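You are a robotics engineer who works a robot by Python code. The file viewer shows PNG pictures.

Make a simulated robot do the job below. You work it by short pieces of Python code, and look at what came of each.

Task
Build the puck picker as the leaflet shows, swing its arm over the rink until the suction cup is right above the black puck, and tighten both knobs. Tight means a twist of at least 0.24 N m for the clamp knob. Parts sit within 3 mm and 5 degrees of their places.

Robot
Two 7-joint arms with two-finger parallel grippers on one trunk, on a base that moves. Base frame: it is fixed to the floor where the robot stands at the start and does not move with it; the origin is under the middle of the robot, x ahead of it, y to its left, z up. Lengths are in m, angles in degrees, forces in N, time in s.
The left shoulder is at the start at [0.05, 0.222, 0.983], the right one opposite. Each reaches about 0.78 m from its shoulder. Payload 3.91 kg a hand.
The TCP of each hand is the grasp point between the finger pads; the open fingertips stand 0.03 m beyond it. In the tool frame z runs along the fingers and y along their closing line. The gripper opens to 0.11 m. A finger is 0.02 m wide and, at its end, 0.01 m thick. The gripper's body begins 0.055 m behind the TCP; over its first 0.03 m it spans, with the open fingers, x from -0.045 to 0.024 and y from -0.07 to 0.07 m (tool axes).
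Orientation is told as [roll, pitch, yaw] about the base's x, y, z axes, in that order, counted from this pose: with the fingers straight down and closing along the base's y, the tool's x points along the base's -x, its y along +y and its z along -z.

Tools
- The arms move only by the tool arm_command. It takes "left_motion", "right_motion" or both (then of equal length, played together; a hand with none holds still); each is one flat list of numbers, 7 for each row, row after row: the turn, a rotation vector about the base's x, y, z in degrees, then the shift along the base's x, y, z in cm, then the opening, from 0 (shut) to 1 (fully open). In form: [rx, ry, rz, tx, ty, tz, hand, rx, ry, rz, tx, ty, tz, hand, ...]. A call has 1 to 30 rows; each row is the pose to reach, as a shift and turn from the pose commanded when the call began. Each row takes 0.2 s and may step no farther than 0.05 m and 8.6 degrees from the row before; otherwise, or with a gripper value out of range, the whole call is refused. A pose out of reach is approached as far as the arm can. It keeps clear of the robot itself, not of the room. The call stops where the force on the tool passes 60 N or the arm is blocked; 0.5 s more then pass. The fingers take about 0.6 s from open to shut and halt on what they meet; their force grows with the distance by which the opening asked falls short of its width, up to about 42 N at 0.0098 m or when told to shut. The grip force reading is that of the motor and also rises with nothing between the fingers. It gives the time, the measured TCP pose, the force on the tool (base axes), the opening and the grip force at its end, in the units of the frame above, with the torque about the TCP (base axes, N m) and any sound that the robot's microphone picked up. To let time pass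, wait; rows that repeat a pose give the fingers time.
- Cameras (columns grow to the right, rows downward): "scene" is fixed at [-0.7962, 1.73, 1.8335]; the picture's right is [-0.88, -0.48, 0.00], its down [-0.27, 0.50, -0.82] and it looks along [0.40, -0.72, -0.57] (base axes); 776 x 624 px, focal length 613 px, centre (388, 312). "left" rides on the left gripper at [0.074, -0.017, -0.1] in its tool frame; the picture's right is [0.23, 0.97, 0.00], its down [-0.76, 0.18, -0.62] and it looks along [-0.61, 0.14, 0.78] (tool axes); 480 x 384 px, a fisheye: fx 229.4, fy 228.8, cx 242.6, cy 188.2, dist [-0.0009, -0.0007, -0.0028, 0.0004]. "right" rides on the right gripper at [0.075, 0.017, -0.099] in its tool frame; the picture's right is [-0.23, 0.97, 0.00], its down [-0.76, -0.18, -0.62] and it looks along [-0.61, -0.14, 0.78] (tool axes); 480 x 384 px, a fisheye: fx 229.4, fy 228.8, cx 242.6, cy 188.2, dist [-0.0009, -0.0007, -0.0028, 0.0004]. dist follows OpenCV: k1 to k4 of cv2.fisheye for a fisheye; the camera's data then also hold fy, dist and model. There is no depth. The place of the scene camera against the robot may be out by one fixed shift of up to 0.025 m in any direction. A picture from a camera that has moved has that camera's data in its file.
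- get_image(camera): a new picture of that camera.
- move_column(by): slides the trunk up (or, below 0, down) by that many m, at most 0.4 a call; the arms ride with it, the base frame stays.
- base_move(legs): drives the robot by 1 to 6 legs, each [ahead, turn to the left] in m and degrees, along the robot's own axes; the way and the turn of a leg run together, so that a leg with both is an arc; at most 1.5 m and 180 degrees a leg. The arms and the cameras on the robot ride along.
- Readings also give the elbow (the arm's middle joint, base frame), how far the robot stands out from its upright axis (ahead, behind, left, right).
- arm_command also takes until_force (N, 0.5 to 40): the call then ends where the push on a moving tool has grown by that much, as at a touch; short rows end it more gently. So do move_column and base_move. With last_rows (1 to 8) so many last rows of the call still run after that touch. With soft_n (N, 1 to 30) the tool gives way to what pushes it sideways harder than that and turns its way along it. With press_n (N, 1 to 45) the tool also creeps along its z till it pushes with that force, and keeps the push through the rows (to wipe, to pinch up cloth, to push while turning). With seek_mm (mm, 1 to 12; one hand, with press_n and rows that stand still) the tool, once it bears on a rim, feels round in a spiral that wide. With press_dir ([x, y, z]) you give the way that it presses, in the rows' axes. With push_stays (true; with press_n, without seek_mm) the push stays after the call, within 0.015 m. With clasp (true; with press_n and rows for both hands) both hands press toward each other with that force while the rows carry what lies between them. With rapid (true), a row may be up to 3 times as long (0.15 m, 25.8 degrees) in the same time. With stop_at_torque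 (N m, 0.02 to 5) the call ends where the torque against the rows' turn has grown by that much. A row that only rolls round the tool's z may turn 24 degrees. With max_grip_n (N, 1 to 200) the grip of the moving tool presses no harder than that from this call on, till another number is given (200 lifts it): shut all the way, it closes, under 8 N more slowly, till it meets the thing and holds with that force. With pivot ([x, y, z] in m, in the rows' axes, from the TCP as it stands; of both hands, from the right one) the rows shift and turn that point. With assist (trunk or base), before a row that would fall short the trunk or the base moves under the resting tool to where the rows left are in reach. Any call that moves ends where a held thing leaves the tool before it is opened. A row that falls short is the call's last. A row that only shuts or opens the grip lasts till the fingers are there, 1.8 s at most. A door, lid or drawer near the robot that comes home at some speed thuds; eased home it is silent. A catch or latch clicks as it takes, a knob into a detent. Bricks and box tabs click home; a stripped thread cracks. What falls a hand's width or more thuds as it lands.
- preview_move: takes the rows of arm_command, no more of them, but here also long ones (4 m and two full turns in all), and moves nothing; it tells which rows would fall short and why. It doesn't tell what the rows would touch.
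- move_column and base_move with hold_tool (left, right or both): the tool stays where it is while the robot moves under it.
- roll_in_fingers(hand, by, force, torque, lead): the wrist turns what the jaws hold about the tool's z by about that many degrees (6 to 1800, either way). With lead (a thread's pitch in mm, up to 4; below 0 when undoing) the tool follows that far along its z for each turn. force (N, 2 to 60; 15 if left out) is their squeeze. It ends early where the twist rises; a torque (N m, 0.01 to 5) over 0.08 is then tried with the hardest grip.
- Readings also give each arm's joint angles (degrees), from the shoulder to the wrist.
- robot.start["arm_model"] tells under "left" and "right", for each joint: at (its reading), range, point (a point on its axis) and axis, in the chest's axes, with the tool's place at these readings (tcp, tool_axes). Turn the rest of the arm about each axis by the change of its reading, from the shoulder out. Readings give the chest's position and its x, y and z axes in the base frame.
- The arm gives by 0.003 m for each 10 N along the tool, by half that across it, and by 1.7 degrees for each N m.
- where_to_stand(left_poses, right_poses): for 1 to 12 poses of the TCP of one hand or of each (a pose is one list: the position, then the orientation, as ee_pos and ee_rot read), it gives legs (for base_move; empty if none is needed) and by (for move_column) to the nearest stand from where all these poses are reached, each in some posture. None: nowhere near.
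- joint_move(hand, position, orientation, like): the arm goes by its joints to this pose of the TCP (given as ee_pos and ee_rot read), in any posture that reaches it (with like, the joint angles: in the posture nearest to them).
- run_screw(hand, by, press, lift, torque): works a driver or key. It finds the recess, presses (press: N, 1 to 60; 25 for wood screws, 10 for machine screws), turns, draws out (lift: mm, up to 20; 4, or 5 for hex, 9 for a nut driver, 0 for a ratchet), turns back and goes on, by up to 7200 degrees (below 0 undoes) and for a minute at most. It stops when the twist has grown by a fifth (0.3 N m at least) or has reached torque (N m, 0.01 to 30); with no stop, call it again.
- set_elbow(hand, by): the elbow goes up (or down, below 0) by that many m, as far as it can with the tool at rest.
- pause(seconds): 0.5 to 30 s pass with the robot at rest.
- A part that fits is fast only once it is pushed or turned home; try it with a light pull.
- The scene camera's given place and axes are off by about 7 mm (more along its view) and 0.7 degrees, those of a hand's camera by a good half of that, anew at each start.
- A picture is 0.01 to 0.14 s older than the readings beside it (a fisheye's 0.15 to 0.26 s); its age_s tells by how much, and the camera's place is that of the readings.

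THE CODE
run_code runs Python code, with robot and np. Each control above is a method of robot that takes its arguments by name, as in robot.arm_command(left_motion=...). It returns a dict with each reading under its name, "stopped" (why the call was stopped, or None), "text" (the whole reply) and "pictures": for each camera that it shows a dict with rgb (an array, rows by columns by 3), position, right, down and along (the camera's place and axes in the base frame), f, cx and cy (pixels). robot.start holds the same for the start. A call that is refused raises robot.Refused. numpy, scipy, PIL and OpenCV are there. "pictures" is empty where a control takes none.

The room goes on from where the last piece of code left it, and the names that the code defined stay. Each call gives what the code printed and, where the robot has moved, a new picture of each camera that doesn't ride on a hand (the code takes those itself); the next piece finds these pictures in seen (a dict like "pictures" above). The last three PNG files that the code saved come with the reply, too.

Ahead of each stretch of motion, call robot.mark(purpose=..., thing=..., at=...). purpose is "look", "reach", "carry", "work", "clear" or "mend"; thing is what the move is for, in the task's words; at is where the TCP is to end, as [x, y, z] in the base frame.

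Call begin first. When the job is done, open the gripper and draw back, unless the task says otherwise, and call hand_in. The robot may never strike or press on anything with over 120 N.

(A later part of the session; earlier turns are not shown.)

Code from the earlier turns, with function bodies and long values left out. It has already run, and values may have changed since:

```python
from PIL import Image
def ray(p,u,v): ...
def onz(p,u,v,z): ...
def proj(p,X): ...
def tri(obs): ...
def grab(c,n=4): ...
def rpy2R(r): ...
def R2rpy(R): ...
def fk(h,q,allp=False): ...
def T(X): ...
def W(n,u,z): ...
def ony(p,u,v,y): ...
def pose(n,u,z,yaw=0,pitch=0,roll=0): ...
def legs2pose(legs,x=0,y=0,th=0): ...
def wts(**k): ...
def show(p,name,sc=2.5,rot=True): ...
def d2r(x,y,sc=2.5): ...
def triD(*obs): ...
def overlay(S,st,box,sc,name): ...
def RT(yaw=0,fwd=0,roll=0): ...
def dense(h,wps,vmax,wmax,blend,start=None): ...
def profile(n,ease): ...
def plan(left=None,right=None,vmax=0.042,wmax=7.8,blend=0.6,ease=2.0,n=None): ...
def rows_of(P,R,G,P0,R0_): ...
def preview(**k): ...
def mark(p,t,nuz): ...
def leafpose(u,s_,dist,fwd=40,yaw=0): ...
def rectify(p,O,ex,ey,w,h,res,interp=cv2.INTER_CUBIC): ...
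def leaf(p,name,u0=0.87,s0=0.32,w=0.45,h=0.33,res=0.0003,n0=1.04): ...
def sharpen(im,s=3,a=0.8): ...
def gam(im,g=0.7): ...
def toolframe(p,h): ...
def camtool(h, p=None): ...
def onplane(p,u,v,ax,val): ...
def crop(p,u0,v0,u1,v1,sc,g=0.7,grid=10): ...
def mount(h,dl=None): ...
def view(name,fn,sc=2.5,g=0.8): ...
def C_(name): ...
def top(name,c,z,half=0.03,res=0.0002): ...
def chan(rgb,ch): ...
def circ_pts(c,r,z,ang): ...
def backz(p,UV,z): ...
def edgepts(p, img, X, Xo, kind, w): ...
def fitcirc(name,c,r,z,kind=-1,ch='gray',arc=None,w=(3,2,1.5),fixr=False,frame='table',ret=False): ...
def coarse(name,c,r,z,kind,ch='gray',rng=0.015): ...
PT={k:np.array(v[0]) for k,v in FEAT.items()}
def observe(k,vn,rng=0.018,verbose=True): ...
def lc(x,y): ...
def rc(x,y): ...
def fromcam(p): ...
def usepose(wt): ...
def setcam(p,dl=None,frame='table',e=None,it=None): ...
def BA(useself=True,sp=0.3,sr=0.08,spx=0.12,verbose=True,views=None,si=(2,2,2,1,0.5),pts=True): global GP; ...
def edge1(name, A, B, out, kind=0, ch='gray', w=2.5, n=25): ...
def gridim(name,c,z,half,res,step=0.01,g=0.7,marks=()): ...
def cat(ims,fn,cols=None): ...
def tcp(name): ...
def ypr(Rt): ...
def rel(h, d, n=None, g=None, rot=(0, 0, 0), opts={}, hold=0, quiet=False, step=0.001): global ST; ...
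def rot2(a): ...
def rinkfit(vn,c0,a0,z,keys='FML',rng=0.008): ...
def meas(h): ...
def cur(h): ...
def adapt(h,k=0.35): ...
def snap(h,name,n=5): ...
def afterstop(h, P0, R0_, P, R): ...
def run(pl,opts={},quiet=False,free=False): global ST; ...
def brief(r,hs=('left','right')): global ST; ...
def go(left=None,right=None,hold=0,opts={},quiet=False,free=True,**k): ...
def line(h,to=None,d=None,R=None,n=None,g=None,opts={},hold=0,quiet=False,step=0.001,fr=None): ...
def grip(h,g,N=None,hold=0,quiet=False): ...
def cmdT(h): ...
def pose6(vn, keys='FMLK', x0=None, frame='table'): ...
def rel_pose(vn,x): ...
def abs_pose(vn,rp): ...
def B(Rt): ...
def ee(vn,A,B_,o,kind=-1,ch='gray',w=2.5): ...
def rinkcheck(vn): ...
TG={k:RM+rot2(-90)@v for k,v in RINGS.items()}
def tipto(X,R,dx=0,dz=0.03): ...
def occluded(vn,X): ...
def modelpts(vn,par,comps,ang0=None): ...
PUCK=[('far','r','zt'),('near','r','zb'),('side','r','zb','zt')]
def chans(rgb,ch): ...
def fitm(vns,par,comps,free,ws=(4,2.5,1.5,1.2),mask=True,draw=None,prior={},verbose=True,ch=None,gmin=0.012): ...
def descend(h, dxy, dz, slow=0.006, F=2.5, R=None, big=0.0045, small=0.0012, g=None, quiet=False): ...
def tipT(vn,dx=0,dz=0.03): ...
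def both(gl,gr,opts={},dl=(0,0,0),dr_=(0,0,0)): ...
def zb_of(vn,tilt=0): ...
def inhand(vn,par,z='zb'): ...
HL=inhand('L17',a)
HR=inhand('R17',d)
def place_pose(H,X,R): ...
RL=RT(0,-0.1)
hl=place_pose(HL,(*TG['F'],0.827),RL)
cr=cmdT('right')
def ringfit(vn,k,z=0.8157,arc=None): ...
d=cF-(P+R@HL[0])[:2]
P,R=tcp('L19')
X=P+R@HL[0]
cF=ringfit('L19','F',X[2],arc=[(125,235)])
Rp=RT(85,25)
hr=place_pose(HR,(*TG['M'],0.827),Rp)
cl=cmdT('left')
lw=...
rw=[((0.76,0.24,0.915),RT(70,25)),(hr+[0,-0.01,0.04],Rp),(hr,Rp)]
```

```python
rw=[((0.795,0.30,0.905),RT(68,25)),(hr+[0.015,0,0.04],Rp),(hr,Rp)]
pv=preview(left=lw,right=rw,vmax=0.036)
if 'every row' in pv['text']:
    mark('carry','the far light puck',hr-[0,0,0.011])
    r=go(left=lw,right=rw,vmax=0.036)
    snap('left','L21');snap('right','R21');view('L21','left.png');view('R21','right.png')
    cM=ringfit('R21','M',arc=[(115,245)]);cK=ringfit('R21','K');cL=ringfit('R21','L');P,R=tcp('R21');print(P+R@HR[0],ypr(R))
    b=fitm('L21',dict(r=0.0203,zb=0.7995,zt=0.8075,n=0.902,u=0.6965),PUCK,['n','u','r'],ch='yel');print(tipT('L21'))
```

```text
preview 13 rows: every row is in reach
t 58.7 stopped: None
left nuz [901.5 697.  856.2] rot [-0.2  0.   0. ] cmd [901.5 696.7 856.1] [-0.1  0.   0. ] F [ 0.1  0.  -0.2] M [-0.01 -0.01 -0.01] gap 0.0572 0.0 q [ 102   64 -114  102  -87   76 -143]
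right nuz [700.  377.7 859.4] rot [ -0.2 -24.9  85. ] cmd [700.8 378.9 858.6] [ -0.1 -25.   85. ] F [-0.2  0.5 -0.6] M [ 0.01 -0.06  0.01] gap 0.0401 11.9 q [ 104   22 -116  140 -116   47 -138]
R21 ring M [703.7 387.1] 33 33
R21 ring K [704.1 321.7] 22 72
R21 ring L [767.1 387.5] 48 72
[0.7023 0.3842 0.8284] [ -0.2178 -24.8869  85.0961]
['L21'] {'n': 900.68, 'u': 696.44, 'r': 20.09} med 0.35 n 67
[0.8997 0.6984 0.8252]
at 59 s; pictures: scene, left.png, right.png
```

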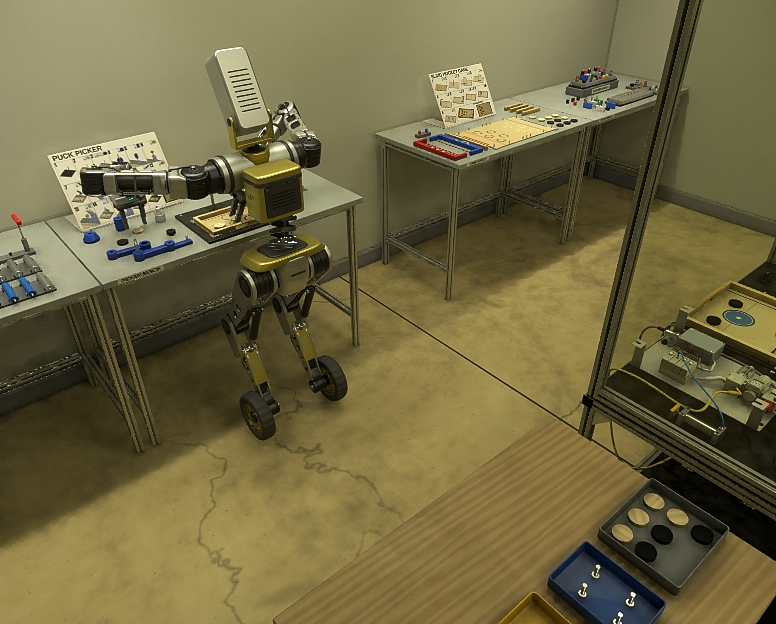

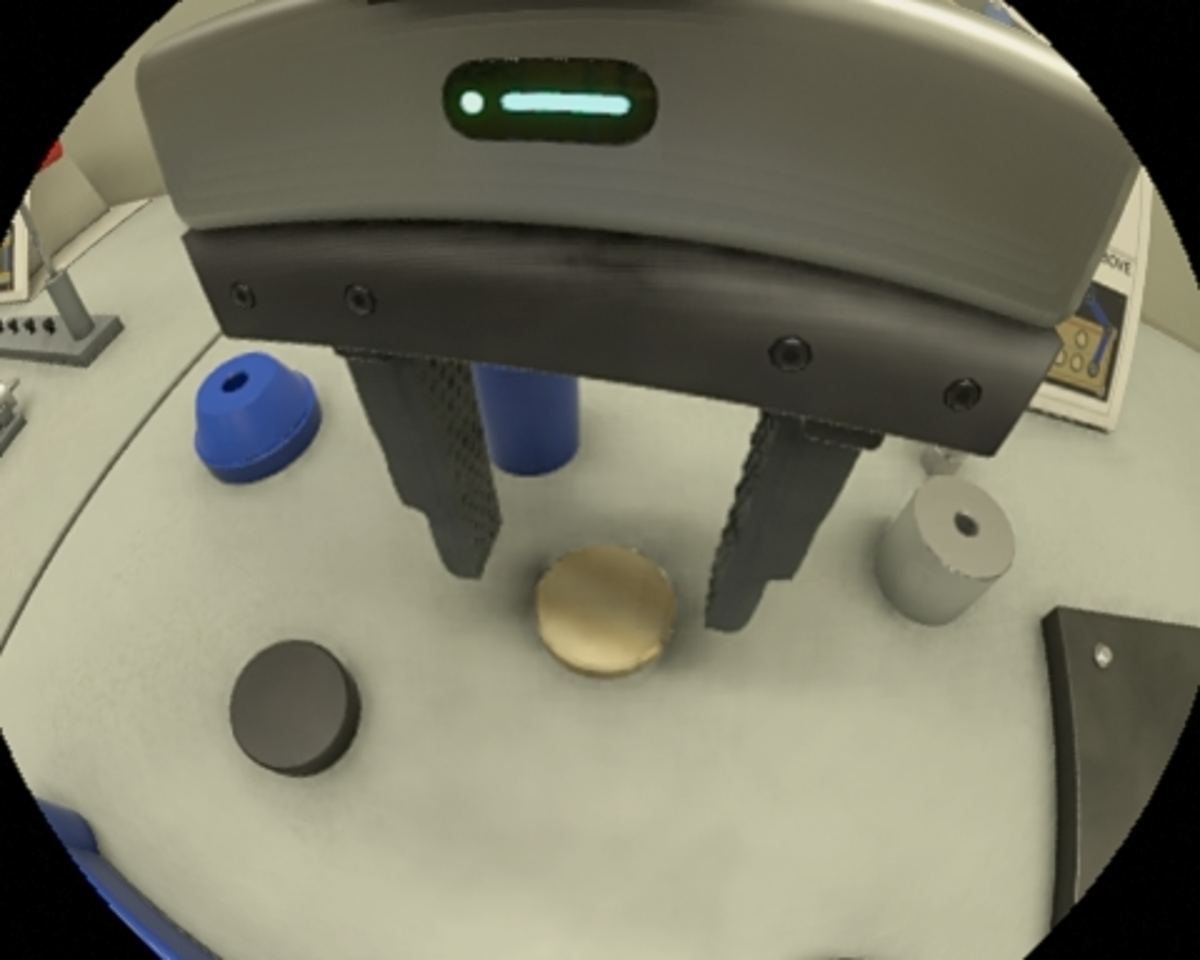

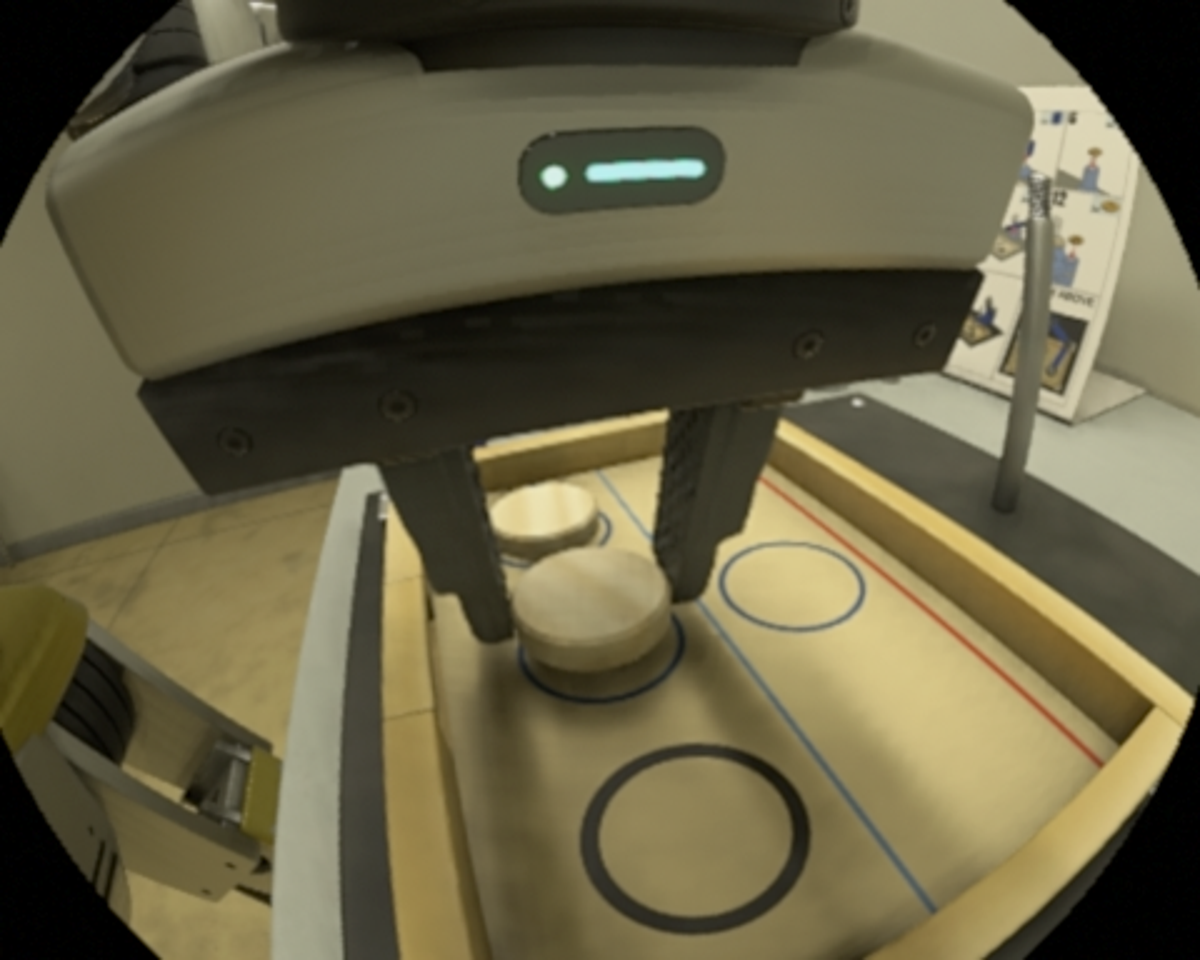

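```python
P,R=tcp('R21');d=cM-(P+R@HR[0])[:2]
r=descend('right',d*0.9,0.016,slow=0.007)
snap('right','R22');P,R=tcp('R22');X=P+R@HR[0];print(X)
ringfit('R22','M',X[2],arc=[(120,240)]);ringfit('R22','L',X[2])
mark('reach','a light puck',(0.901,0.6965,0.831))
t=tipT('L21');r=descend('left',(b['n']-t[0],b['u']-t[1]),0.0245,slow=0.002)
r=grip('left',0,15)
snap('left','L22');z0=zb_of('L22')-(T(meas('left')[0])[2]-0.831);dr=[]
a=fitm('L22',dict(r=0.0203,zb=z0,zt=z0+0.008,n=0.901,u=0.6965),PUCK,['n','u','r'],draw=dr,ch='yel');HL=inhand('L22',a)
cat([gridim('R22',TG['M'],X[2],0.04,0.0001)]+dr,'a.png')
```

```text
t 60.6 stopped: stopped in row 7 (right hand): the force on the tool changed by as much as was asked; the commanded pose now lies on the row's line, as far along as t
right nuz [703.1 380.2 847.7] rot [ -0.2 -24.9  85. ] cmd [702.1 381.5 847.7] [ -0.1 -25.   85. ] F [-0.5 -0.2  0.1] M [ 0.01 -0.01  0.01] gap 0.0401 12.6 q [ 102   21 -118  139 -119   47 -138]
[0.7025 0.3882 0.8174]
R22 ring M [701.3 386.9] 31 31
R22 ring L [764. 387.] 64 72
t 62.2 stopped: None
left nuz [901.6 694.5 832.2] rot [-0.2  0.   0.1] cmd [902.5 694.7 831.6] [-0.1  0.   0. ] F [0.6 0.2 0.3] M [ 0.   -0.01  0.03] gap 0.0572 0.0 q [  99   62 -114  101  -89   73 -142]
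t 63.9 stopped: None
left nuz [901.6 694.5 832.1] rot [-0.2  0.   0.1] cmd [902.5 694.7 831.6] [-0.1  0.   0. ] F [-0.5  0.  -0.6] M [ 0.02 -0.03  0.  ] gap 0.0402 11.8 q [  99   62 -114  101  -89   73 -142]
 > left_mean force [0.13, -0.04, -0.12]
 > right_mean force [0.09, -0.09, -0.11]
['L22'] {'n': 901.47, 'u': 695.52, 'r': 19.83} med 0.19 n 46
in hand [ 0.69 -0.35 31.31] axis [-0.001  -0.0045 -1.    ]
at 64 s; pictures: scene, a.png
```

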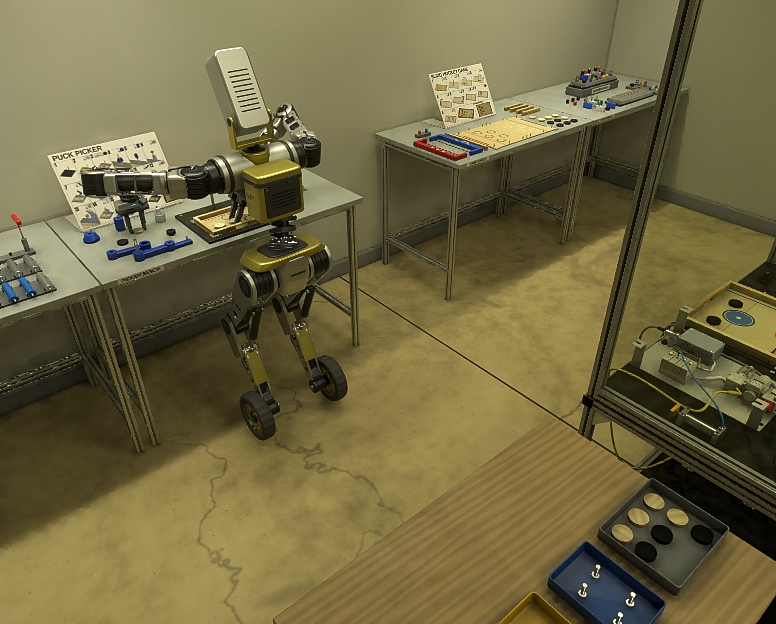

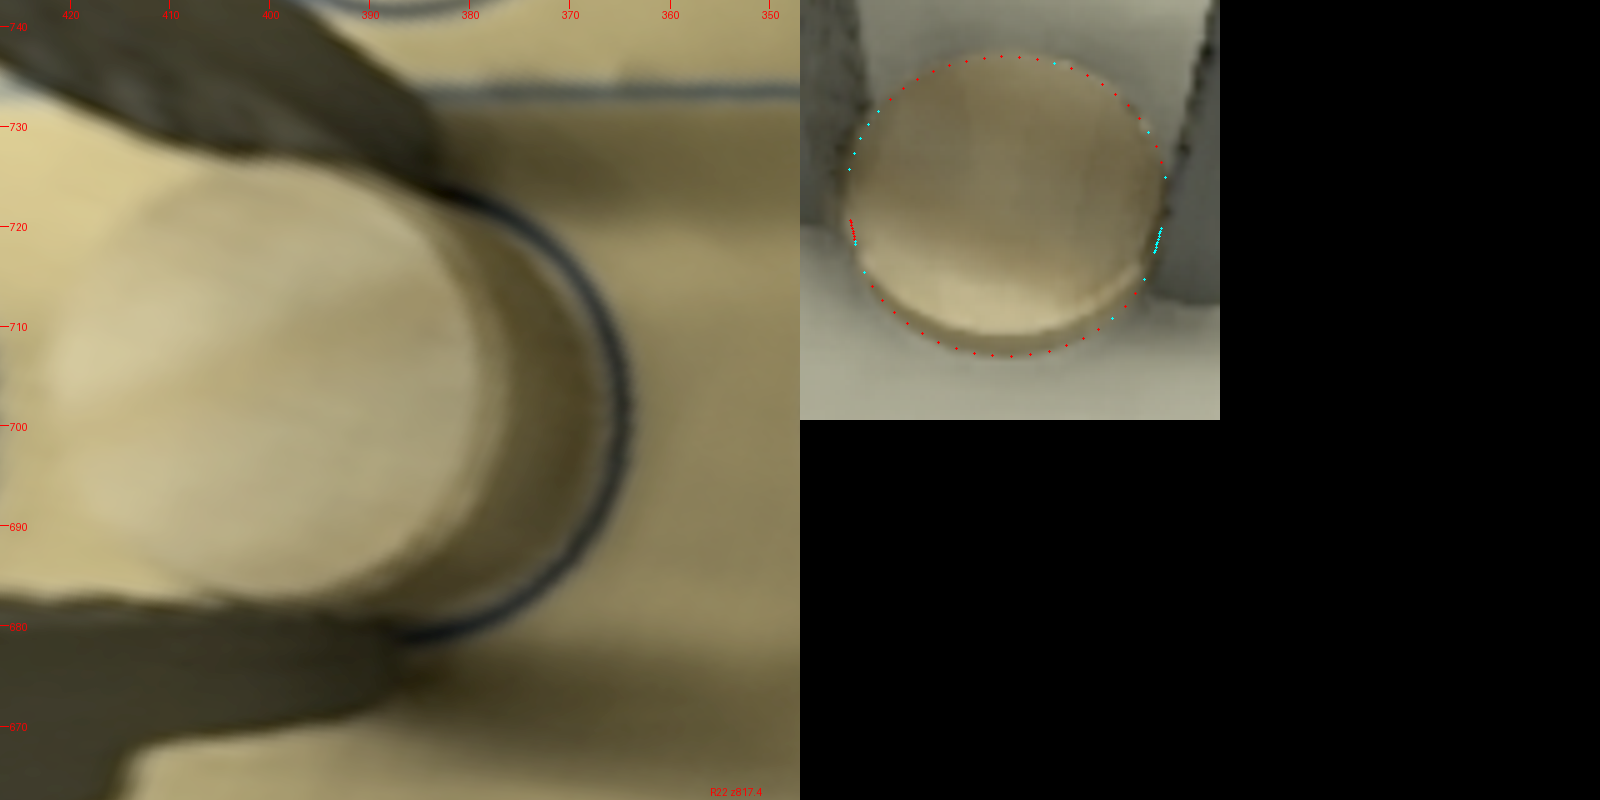

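```python
cr=cmdT('right');cl=cmdT('left');RL=RT(0,0);hl=place_pose(HL,(*TG['L'],0.826),RL)
lw=[(cl+[-0.002,0,0.05],None),((0.80,0.57,0.895),RL),((hl[0],hl[1]+0.02,0.89),RL),(hl+[0,0,0.015],RL),(hl,RL)]
rw=[(cr+[0.002,-0.015,0.045],None,0.46),((0.80,0.27,0.92),RT(55,17),0.44),((0.838,0.05,0.90),RT(5,0),0.42),((0.8405,-0.0035,0.885),RT(0),0.42),((0.8405,-0.0035,0.865),RT(0),0.42)]
pv=preview(left=lw,right=rw,vmax=0.036)
if 'every row' in pv['text']:
    mark('clear','the far light puck',cr+[0,0,0.04]);grip('right',0.46,quiet=True)
    mark('carry','a light puck',hl-[0,0,0.01])
    r=go(left=lw,right=rw,vmax=0.036)
    snap('left','L23');snap('right','R23');view('L23','left.png');view('R23','right.png')
    cL=ringfit('L23','L',arc=[(115,245)]);P,R=tcp('L23');print(P+R@HL[0],ypr(R))
```

```text
preview 16 rows: every row is in reach
t 68.5 stopped: None
left nuz [764.2 389.  855.3] rot [-0.2  0.   0.1] cmd [765.6 387.9 856.6] [-0.1 -0.   0. ] F [-0.5  0.1 -0.6] M [0.02 0.03 0.01] gap 0.0402 12.5 q [  99   17 -107  121  -90   73  -78]
right nuz [841.4  -2.7 861.2] rot [-0.1 -0.2 -0.1] cmd [840.8  -3.2 863.7] [-0.  -0.1 -0. ] F [ 0.2 -0.   0.6] M [ 0.   -0.01  0.  ] gap 0.0466 0.0 q [ 113   78 -123  112  -90   78 -147]
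L23 ring L [765.9 385.9] 29 33
[0.7642 0.3889 0.823 ] [-0.2425  0.0026 -0.0199]
at 69 s; pictures: scene, left.png, right.png
```

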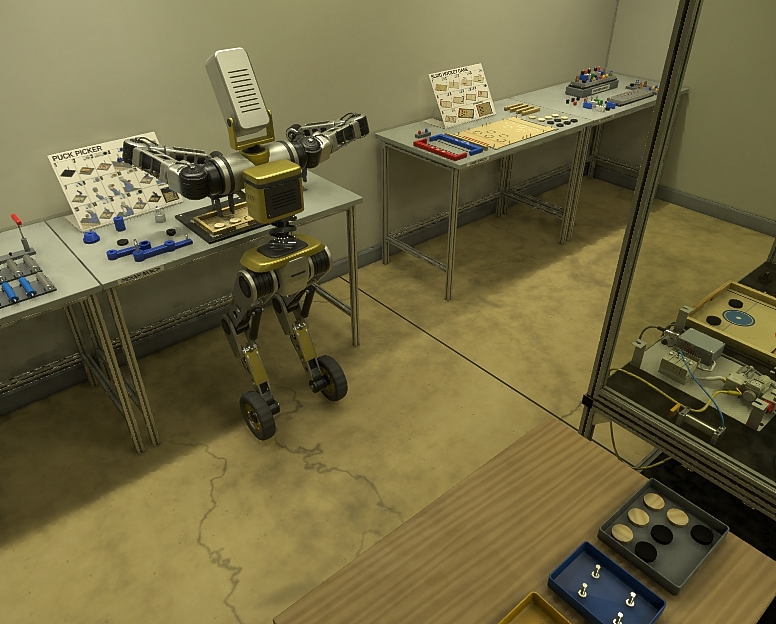

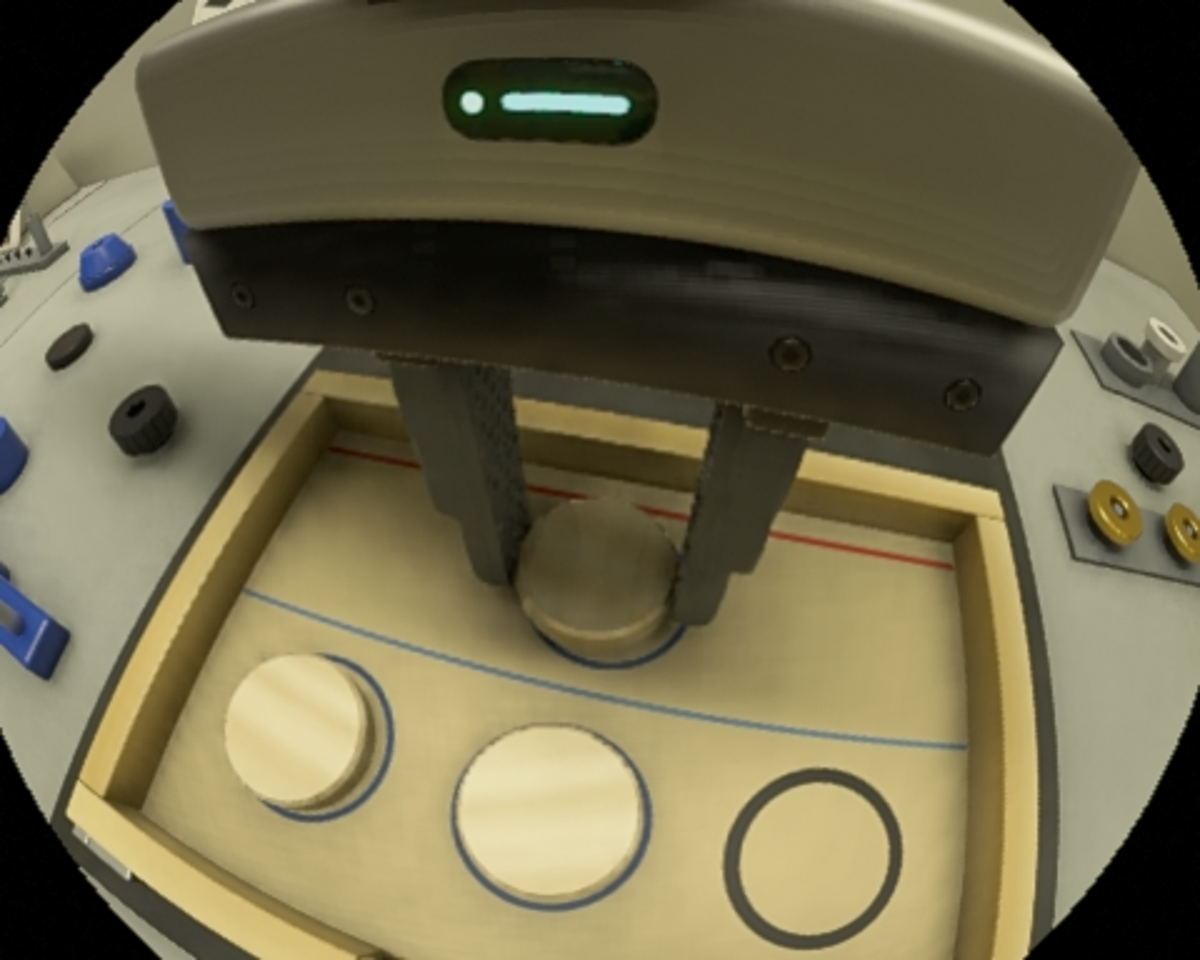

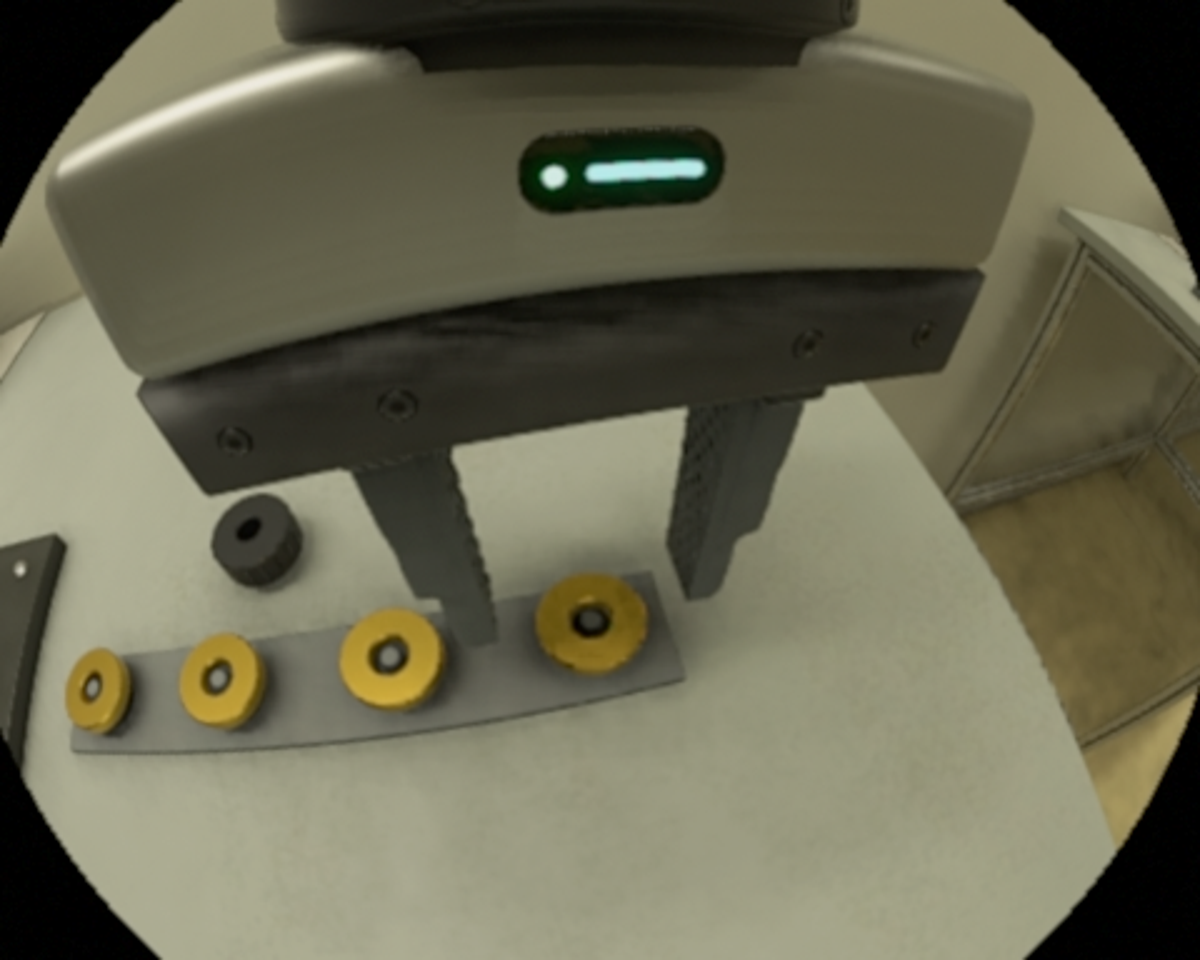

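```python
dr=[];pk=dict(r=0.02,zb=0.8157,zt=0.8237)
ringfit('L23','F',arc=[(120,250)]);fitm('L23',dict(pk,n=0.7026,u=0.453),PUCK,['n','u','r'],draw=dr,ws=(2.5,1.5,1.2))
ringfit('L23','M',arc=[(70,290)]);fitm('L23',dict(pk,n=0.7026,u=0.387),[('full','r','zt')],['n','u','r'],draw=dr,ws=(2.5,1.5,1.2));ringfit('L23','K')
WASH=[('far','r','zt'),('near','r','zb'),('side','r','zb','zt')]
for k in('w3','w4','w2'):
    fitm(['R23','R18','R5','R2'] if k!='w4' else ['R23','R5','R2'],dict(n=PT[k][0],u=PT[k][1],r=0.015,zt=0.816,zb=0.811),WASH,['n','u','r','zt','zb'],ch='b',draw=dr if k=='w3' else None)
cat(dr,'a.png',3)
P,R=tcp('L23');d=cL-(P+R@HL[0])[:2]
r=descend('left',d*0.9,0.013,slow=0.007)
snap('left','L24');P,R=tcp('L24');X=P+R@HL[0];print(X);ringfit('L24','L',X[2],arc=[(125,235)])
```

```text
L23 ring F [703.7 450.4] 33 33
['L23'] {'n': 702.25, 'u': 452.71, 'r': 20.06} med 0.18 n 59
L23 ring M [703.3 385.9] 43 56
['L23'] {'n': 703.38, 'u': 385.75, 'r': 20.62} med 0.12 n 51
L23 ring K [702.7 320.3] 29 72
['R23', 'R18', 'R5', 'R2'] {'n': 842.84, 'u': 57.46, 'r': 16.81, 'zt': 813.7, 'zb': 817.18} med 0.38 n 212
['R23', 'R5', 'R2'] {'n': 845.18, 'u': -4.81, 'r': 15.54, 'zt': 812.09, 'zb': 804.96} med 0.22 n 171
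['R23', 'R18', 'R5', 'R2'] {'n': 842.33, 'u': 117.95, 'r': 17.65, 'zt': 812.39, 'zb': 818.33} med 0.19 n 215
t 70.6 stopped: stopped in row 8 (left hand): the force on the tool changed by as much as was asked; the commanded pose now lies on the row's line, as far along as th
left nuz [766.9 386.  847.7] rot [-0.2  0.   0.1] cmd [767.1 385.1 847.7] [-0.1 -0.   0. ] F [0.3 0.4 0.2] M [0.01 0.01 0.03] gap 0.0402 12.8 q [  98   16 -108  120  -91   73  -77]
[0.7659 0.3857 0.8163]
L24 ring L [766.3 385.9] 27 28
at 71 s; pictures: scene, a.png
```

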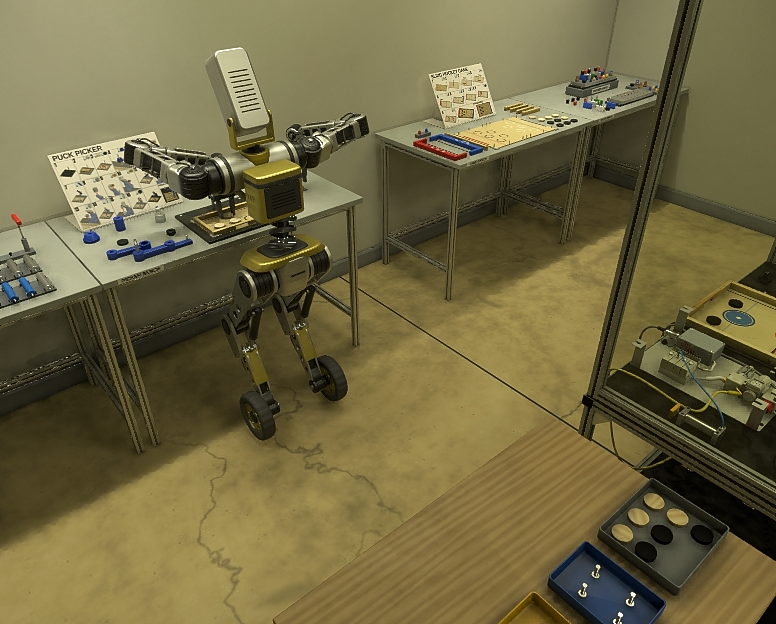

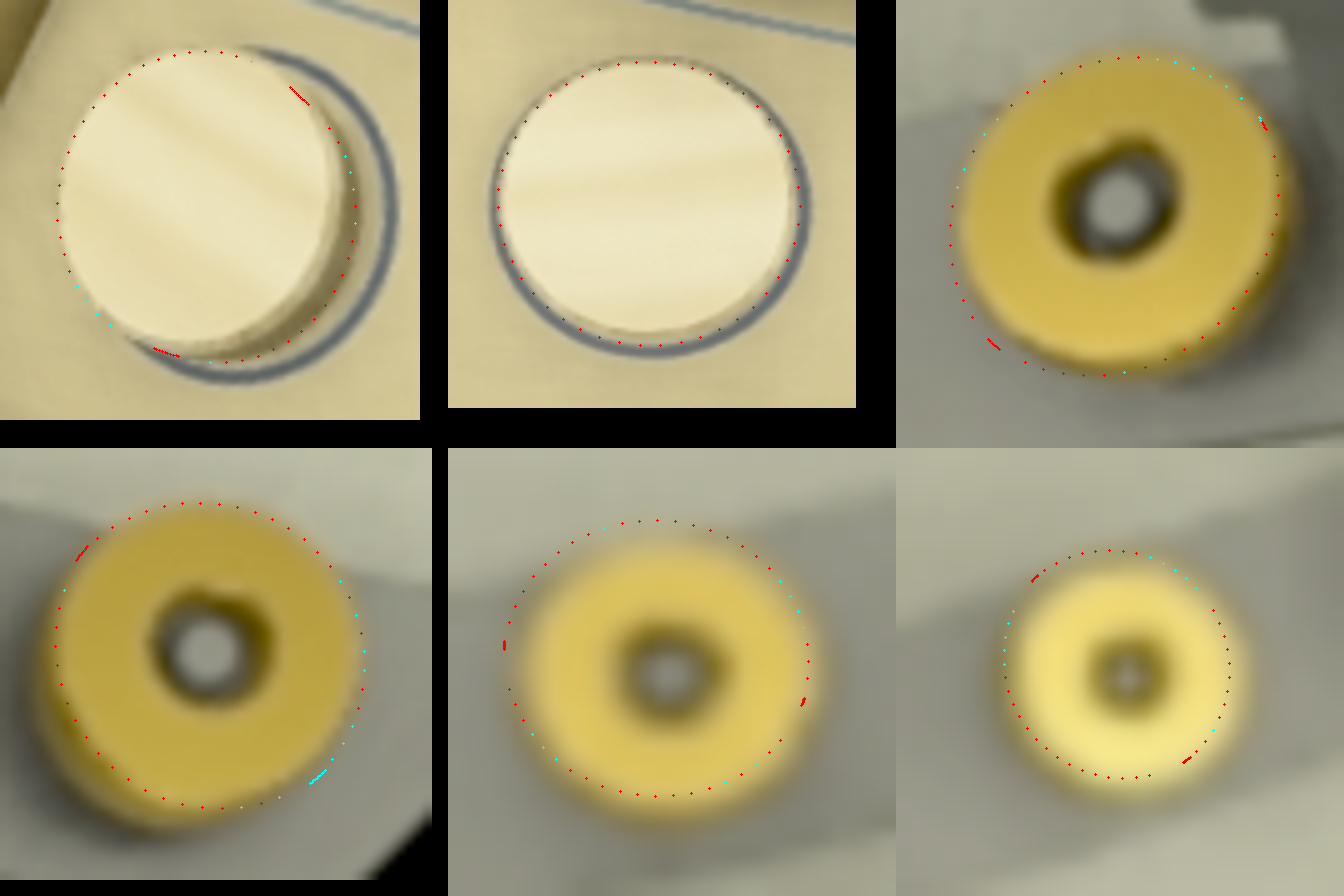

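```python
cl=cmdT('left')
mark('clear','a light puck',cl+[0,0,0.02]);grip('left',0.46,quiet=True)
mark('mend','the first light puck',(0.7036,0.4515,0.848))
r=go(left=[(cl+[0,0,0.022],None),((0.7036,0.4515,0.872),RT(0),0.47),((0.7036,0.4515,0.862),RT(0),0.47)],vmax=0.028,blend=0.35)
snap('left','L25');dr=[]
cF=ringfit('L25','F',arc=[(110,250)]);a=fitm('L25',dict(pk,n=0.7026,u=0.453),PUCK,['n','u','r'],draw=dr,ws=(2.5,1.5,1.2));print(tipT('L25'))
ringfit('L25','L',arc=[(110,250)]);fitm('L25',dict(pk,n=0.766,u=0.387),PUCK,['n','u','r'],draw=dr,ws=(2.5,1.5,1.2))
ringfit('L25','M',arc=[(110,250)]);fitm('L25',dict(pk,n=0.7026,u=0.387),PUCK,['n','u','r'],draw=dr,ws=(2.5,1.5,1.2))
cat(dr,'a.png')
```

```text
t 73.0 stopped: None
left nuz [703.  451.9 863.5] rot [-0.2  0.   0.1] cmd [703.4 451.6 862.5] [-0.1 -0.   0. ] F [0.5 0.4 0.5] M [0.03 0.03 0.01] gap 0.0512 0.1 q [ 101   28 -109  141  -94   74  -68]
L25 ring F [703.2 453.3] 35 36
['L25'] {'n': 703.45, 'u': 453.34, 'r': 21.66} med 0.16 n 57
[0.7031 0.4537 0.833 ]
L25 ring L [766.  388.3] 17 36
['L25'] {'n': 764.0, 'u': 387.19, 'r': 19.25} med 0.25 n 22
L25 ring M [703.2 388.7] 36 36
['L25'] {'n': 702.23, 'u': 387.88, 'r': 21.87} med 0.17 n 38
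at 73 s; pictures: scene, a.png
```

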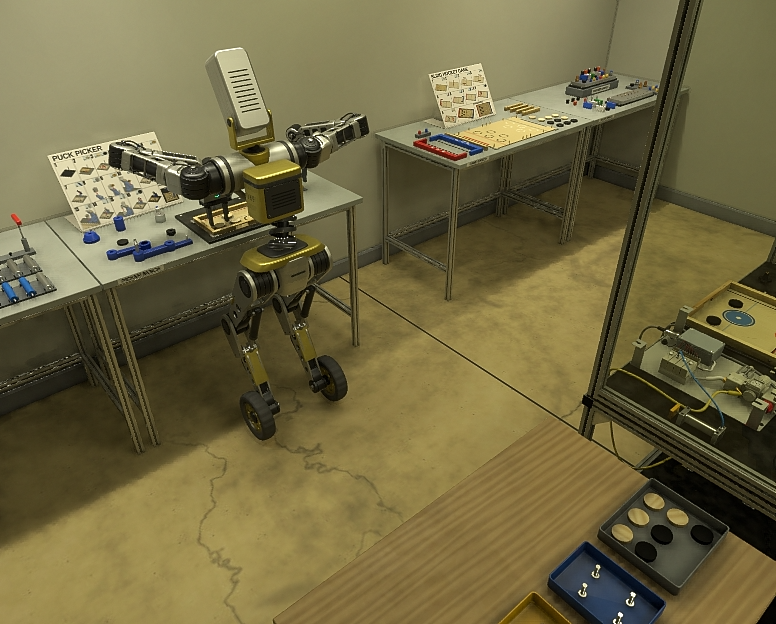

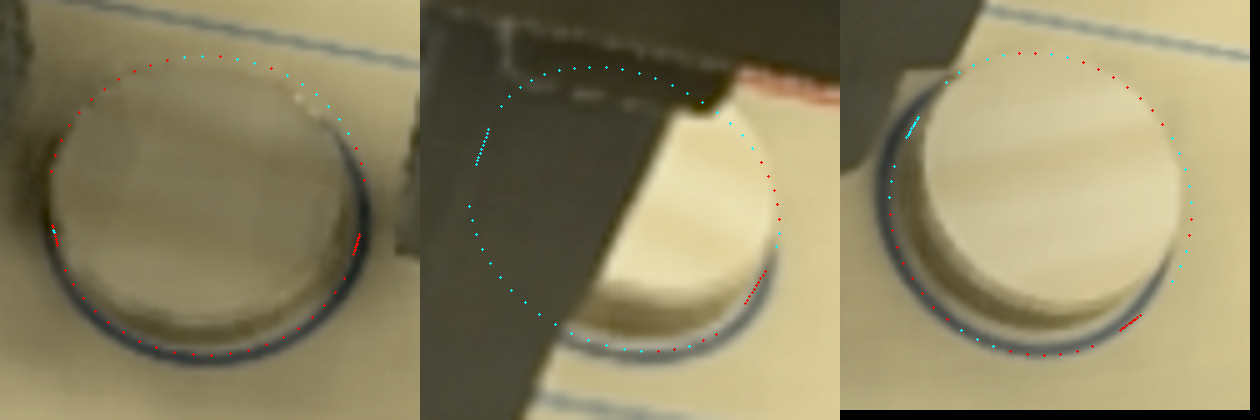

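```python
def enh(im,lo=2,hi=98):
    a=np.array(im).astype(float);l,h_=np.percentile(a,[lo,hi]);return Image.fromarray(np.clip((a-l)/(h_-l)*255,0,255).astype(np.uint8))
cat([enh(gridim('L25',(0.7032,0.4533),0.8237,0.03,0.0001,marks=[(0.7032,0.4533,0.02)])),enh(gridim('L25',(0.7032,0.4533),0.8157,0.03,0.0001,marks=[(0.7032,0.4533,0.02)])),enh(gridim('L23',(0.7037,0.4504),0.8237,0.03,0.0001,marks=[(0.7037,0.4504,0.02)])),
enh(gridim('L25',(0.7032,0.3887),0.8237,0.03,0.0001,marks=[(0.7032,0.3887,0.02)])),enh(gridim('L23',(0.7033,0.3859),0.8237,0.03,0.0001,marks=[(0.7033,0.3859,0.02)])),enh(gridim('L25',(0.766,0.3883),0.8157,0.03,0.0001,marks=[(0.766,0.3883,0.02)]))],'a.png',3)
```

```text
at 73 s; pictures: a.png
```

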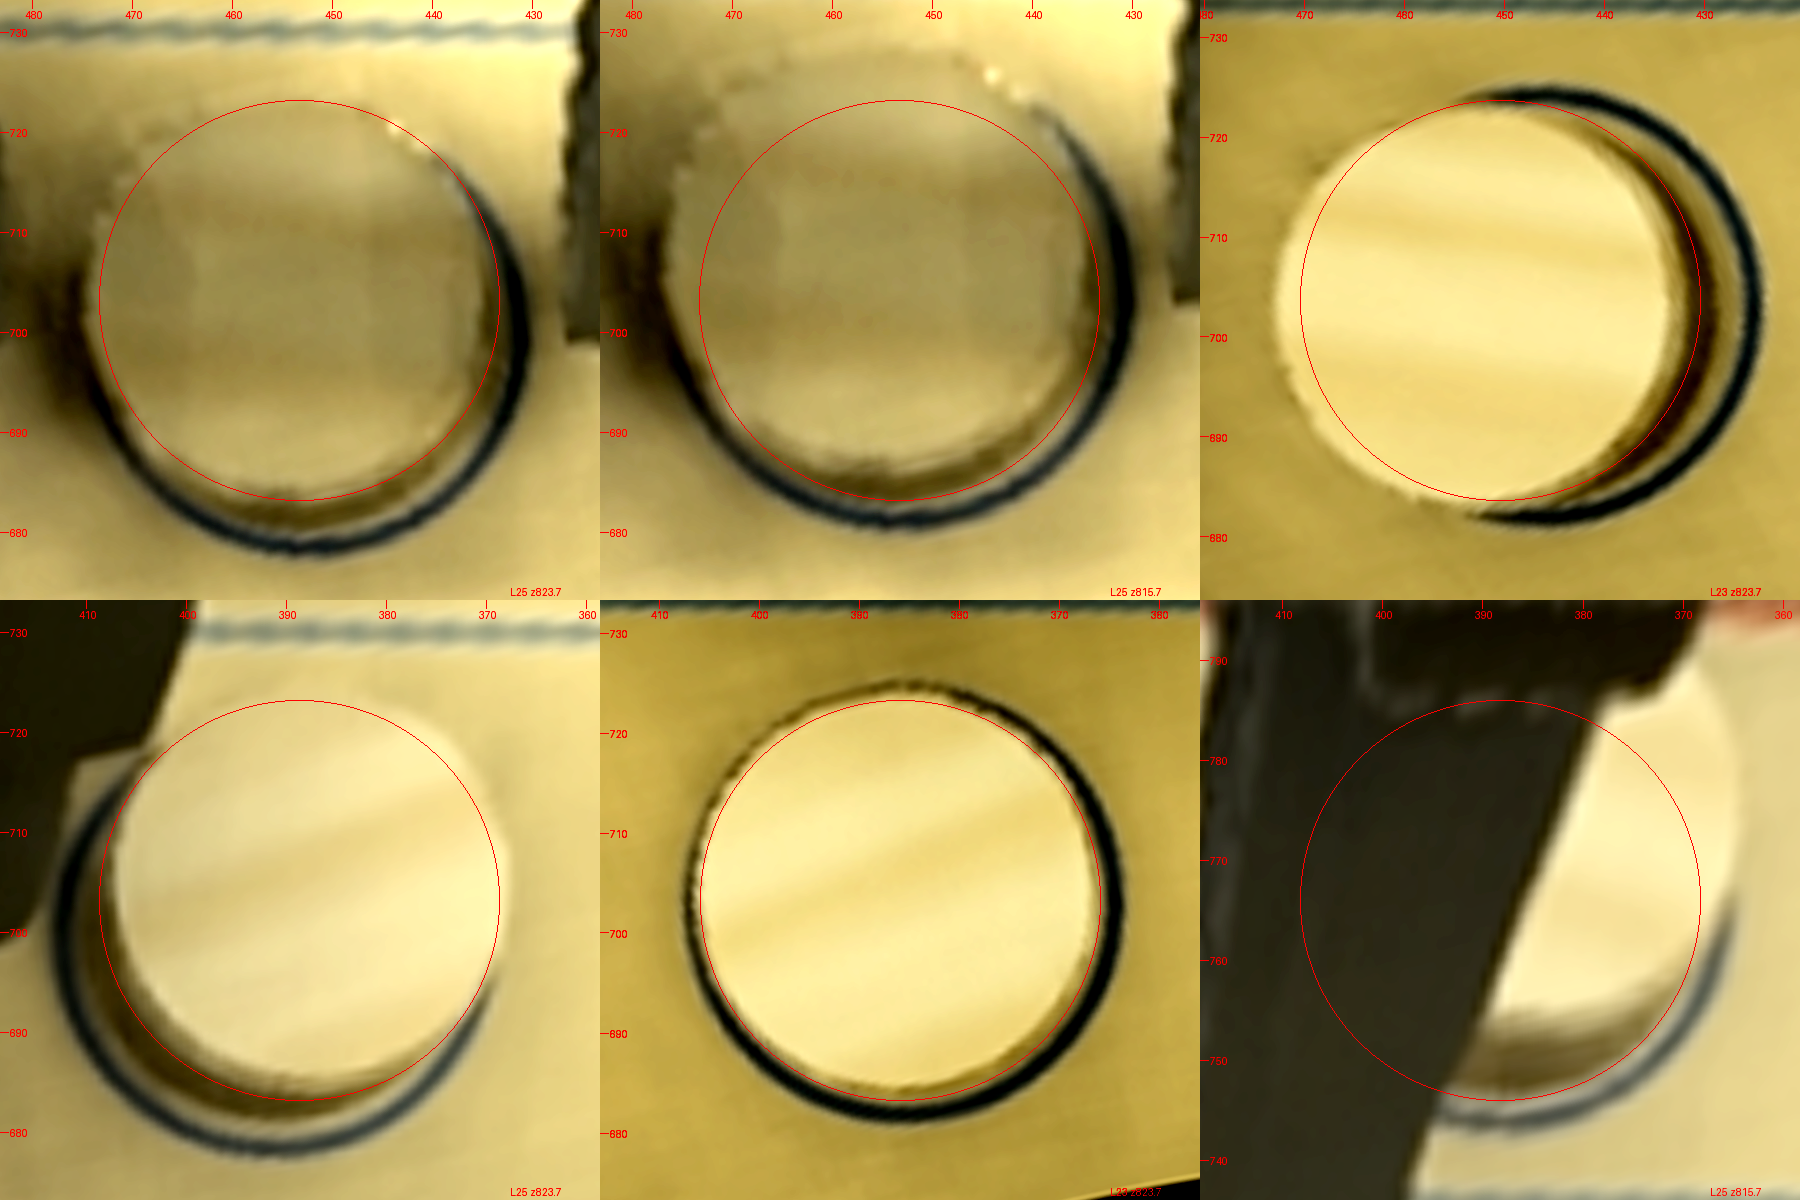

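```python
r=descend('left',(0.0,-0.0005),0.0145,slow=0.002)
snap('left','L26');cF=ringfit('L26','F',zb_of('L26')-0.002,arc=[(110,250)]);t=tipT('L26');print(t)
if abs(t[1]-cF[1])<0.0009:
    grip('left',0,8,quiet=True);grip('left',0.46,quiet=True)
    snap('left','L27');cF=ringfit('L27','F',0.8157,arc=[(110,250)])
    cat([enh(gridim('L27',cF,z,0.03,0.0001,marks=[(*cF,0.02)])) for z in(0.8245,0.8157)],'a.png')
```

```text
t 74.3 stopped: None
left nuz [703.4 451.4 848.6] rot [-0.2  0.   0.1] cmd [703.4 451.1 848. ] [-0.1 -0.   0. ] F [-0.3  0.1 -0.8] M [0.06 0.   0.03] gap 0.0512 0.1 q [  99   28 -111  140  -98   73  -68]
L26 ring F [704.4 451.1] 34 36
[0.7048 0.4516 0.8187]
L27 ring F [705.1 451.1] 32 36
at 76 s; pictures: scene, a.png
```

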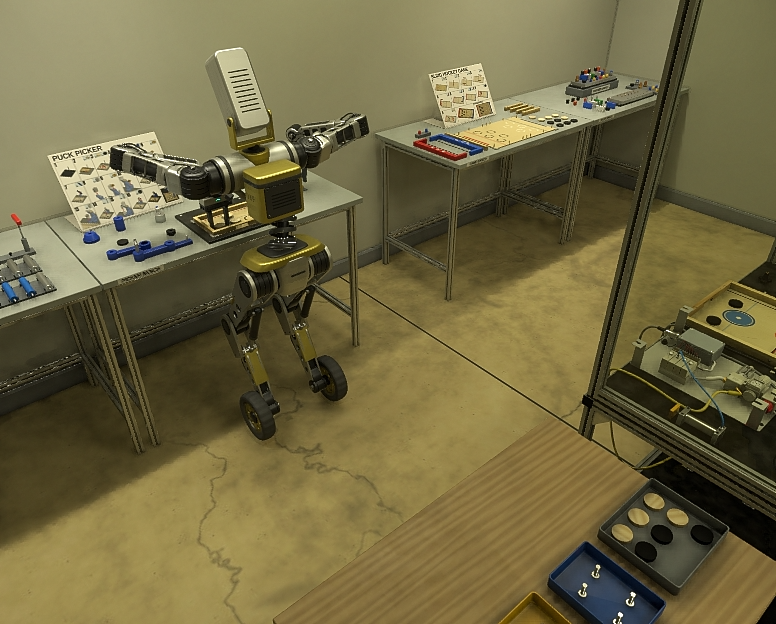

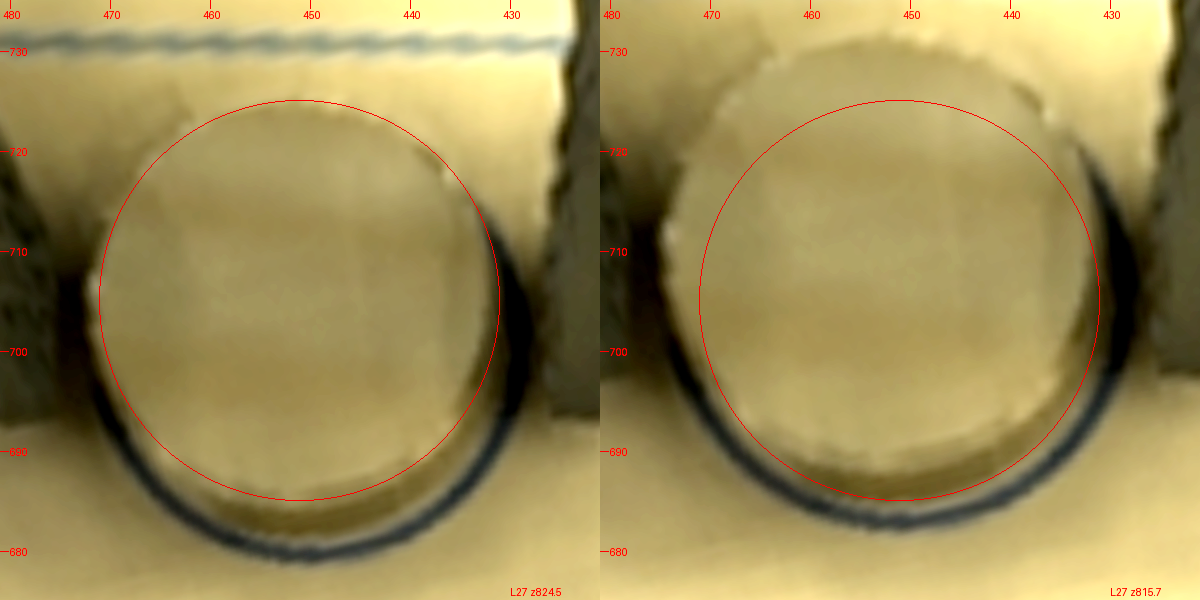

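```python
dr=[]
for k,vs in(('w1',['L7','L8','L9','R18','L23']),('w2',['R18','R23','R5']),('w3',['R18','R23','R5'])):
    for vn in vs:
        fitm(vn,dict(n=PT[k][0]+0.001,u=PT[k][1],r=0.015,zt=0.815,zb=0.81),WASH,['n','u','r','zb'],ch='yel',draw=dr if k=='w1' else None,ws=(3,2,1.5))
w4=fitm('R23',dict(n=0.843,u=-0.0035,r=0.015,zt=0.815,zb=0.81),WASH,['n','u','r','zb'],ch='yel',draw=dr,ws=(3,2,1.5));print(tipT('R23'))
cat(dr,'a.png',3)
```

```text
['L7'] {'n': 838.14, 'u': 176.4, 'r': 16.08, 'zb': 808.13} med 0.1 n 32
['L8'] {'n': 841.95, 'u': 181.67, 'r': 9.54, 'zb': 807.73} med 0.1 n 18
['L9'] {'n': 839.89, 'u': 175.23, 'r': 16.45, 'zb': 808.59} med 0.16 n 65
['R18'] {'n': 841.03, 'u': 177.88, 'r': 16.31, 'zb': 814.2} med 0.12 n 70
['L23'] {'n': 841.66, 'u': 175.13, 'r': 15.41, 'zb': 807.33} med 0.1 n 70
['R18'] {'n': 841.62, 'u': 118.46, 'r': 16.43, 'zb': 814.33} med 0.09 n 68
['R23'] {'n': 843.31, 'u': 117.56, 'r': 16.1, 'zb': 808.93} med 0.13 n 63
['R5'] {'n': 839.86, 'u': 116.63, 'r': 17.56, 'zb': 816.91} med 0.02 n 70
['R18'] {'n': 841.77, 'u': 58.11, 'r': 16.71, 'zb': 811.53} med 0.11 n 51
['R23'] {'n': 843.43, 'u': 56.33, 'r': 16.64, 'zb': 814.0} med 0.11 n 64
['R5'] {'n': 840.35, 'u': 56.71, 'r': 17.27, 'zb': 812.96} med 0.09 n 70
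['R23'] {'n': 842.32, 'u': -4.45, 'r': 16.8, 'zb': 816.79} med 0.08 n 68
[ 0.8431 -0.0032  0.8328]
at 76 s; pictures: a.png
```

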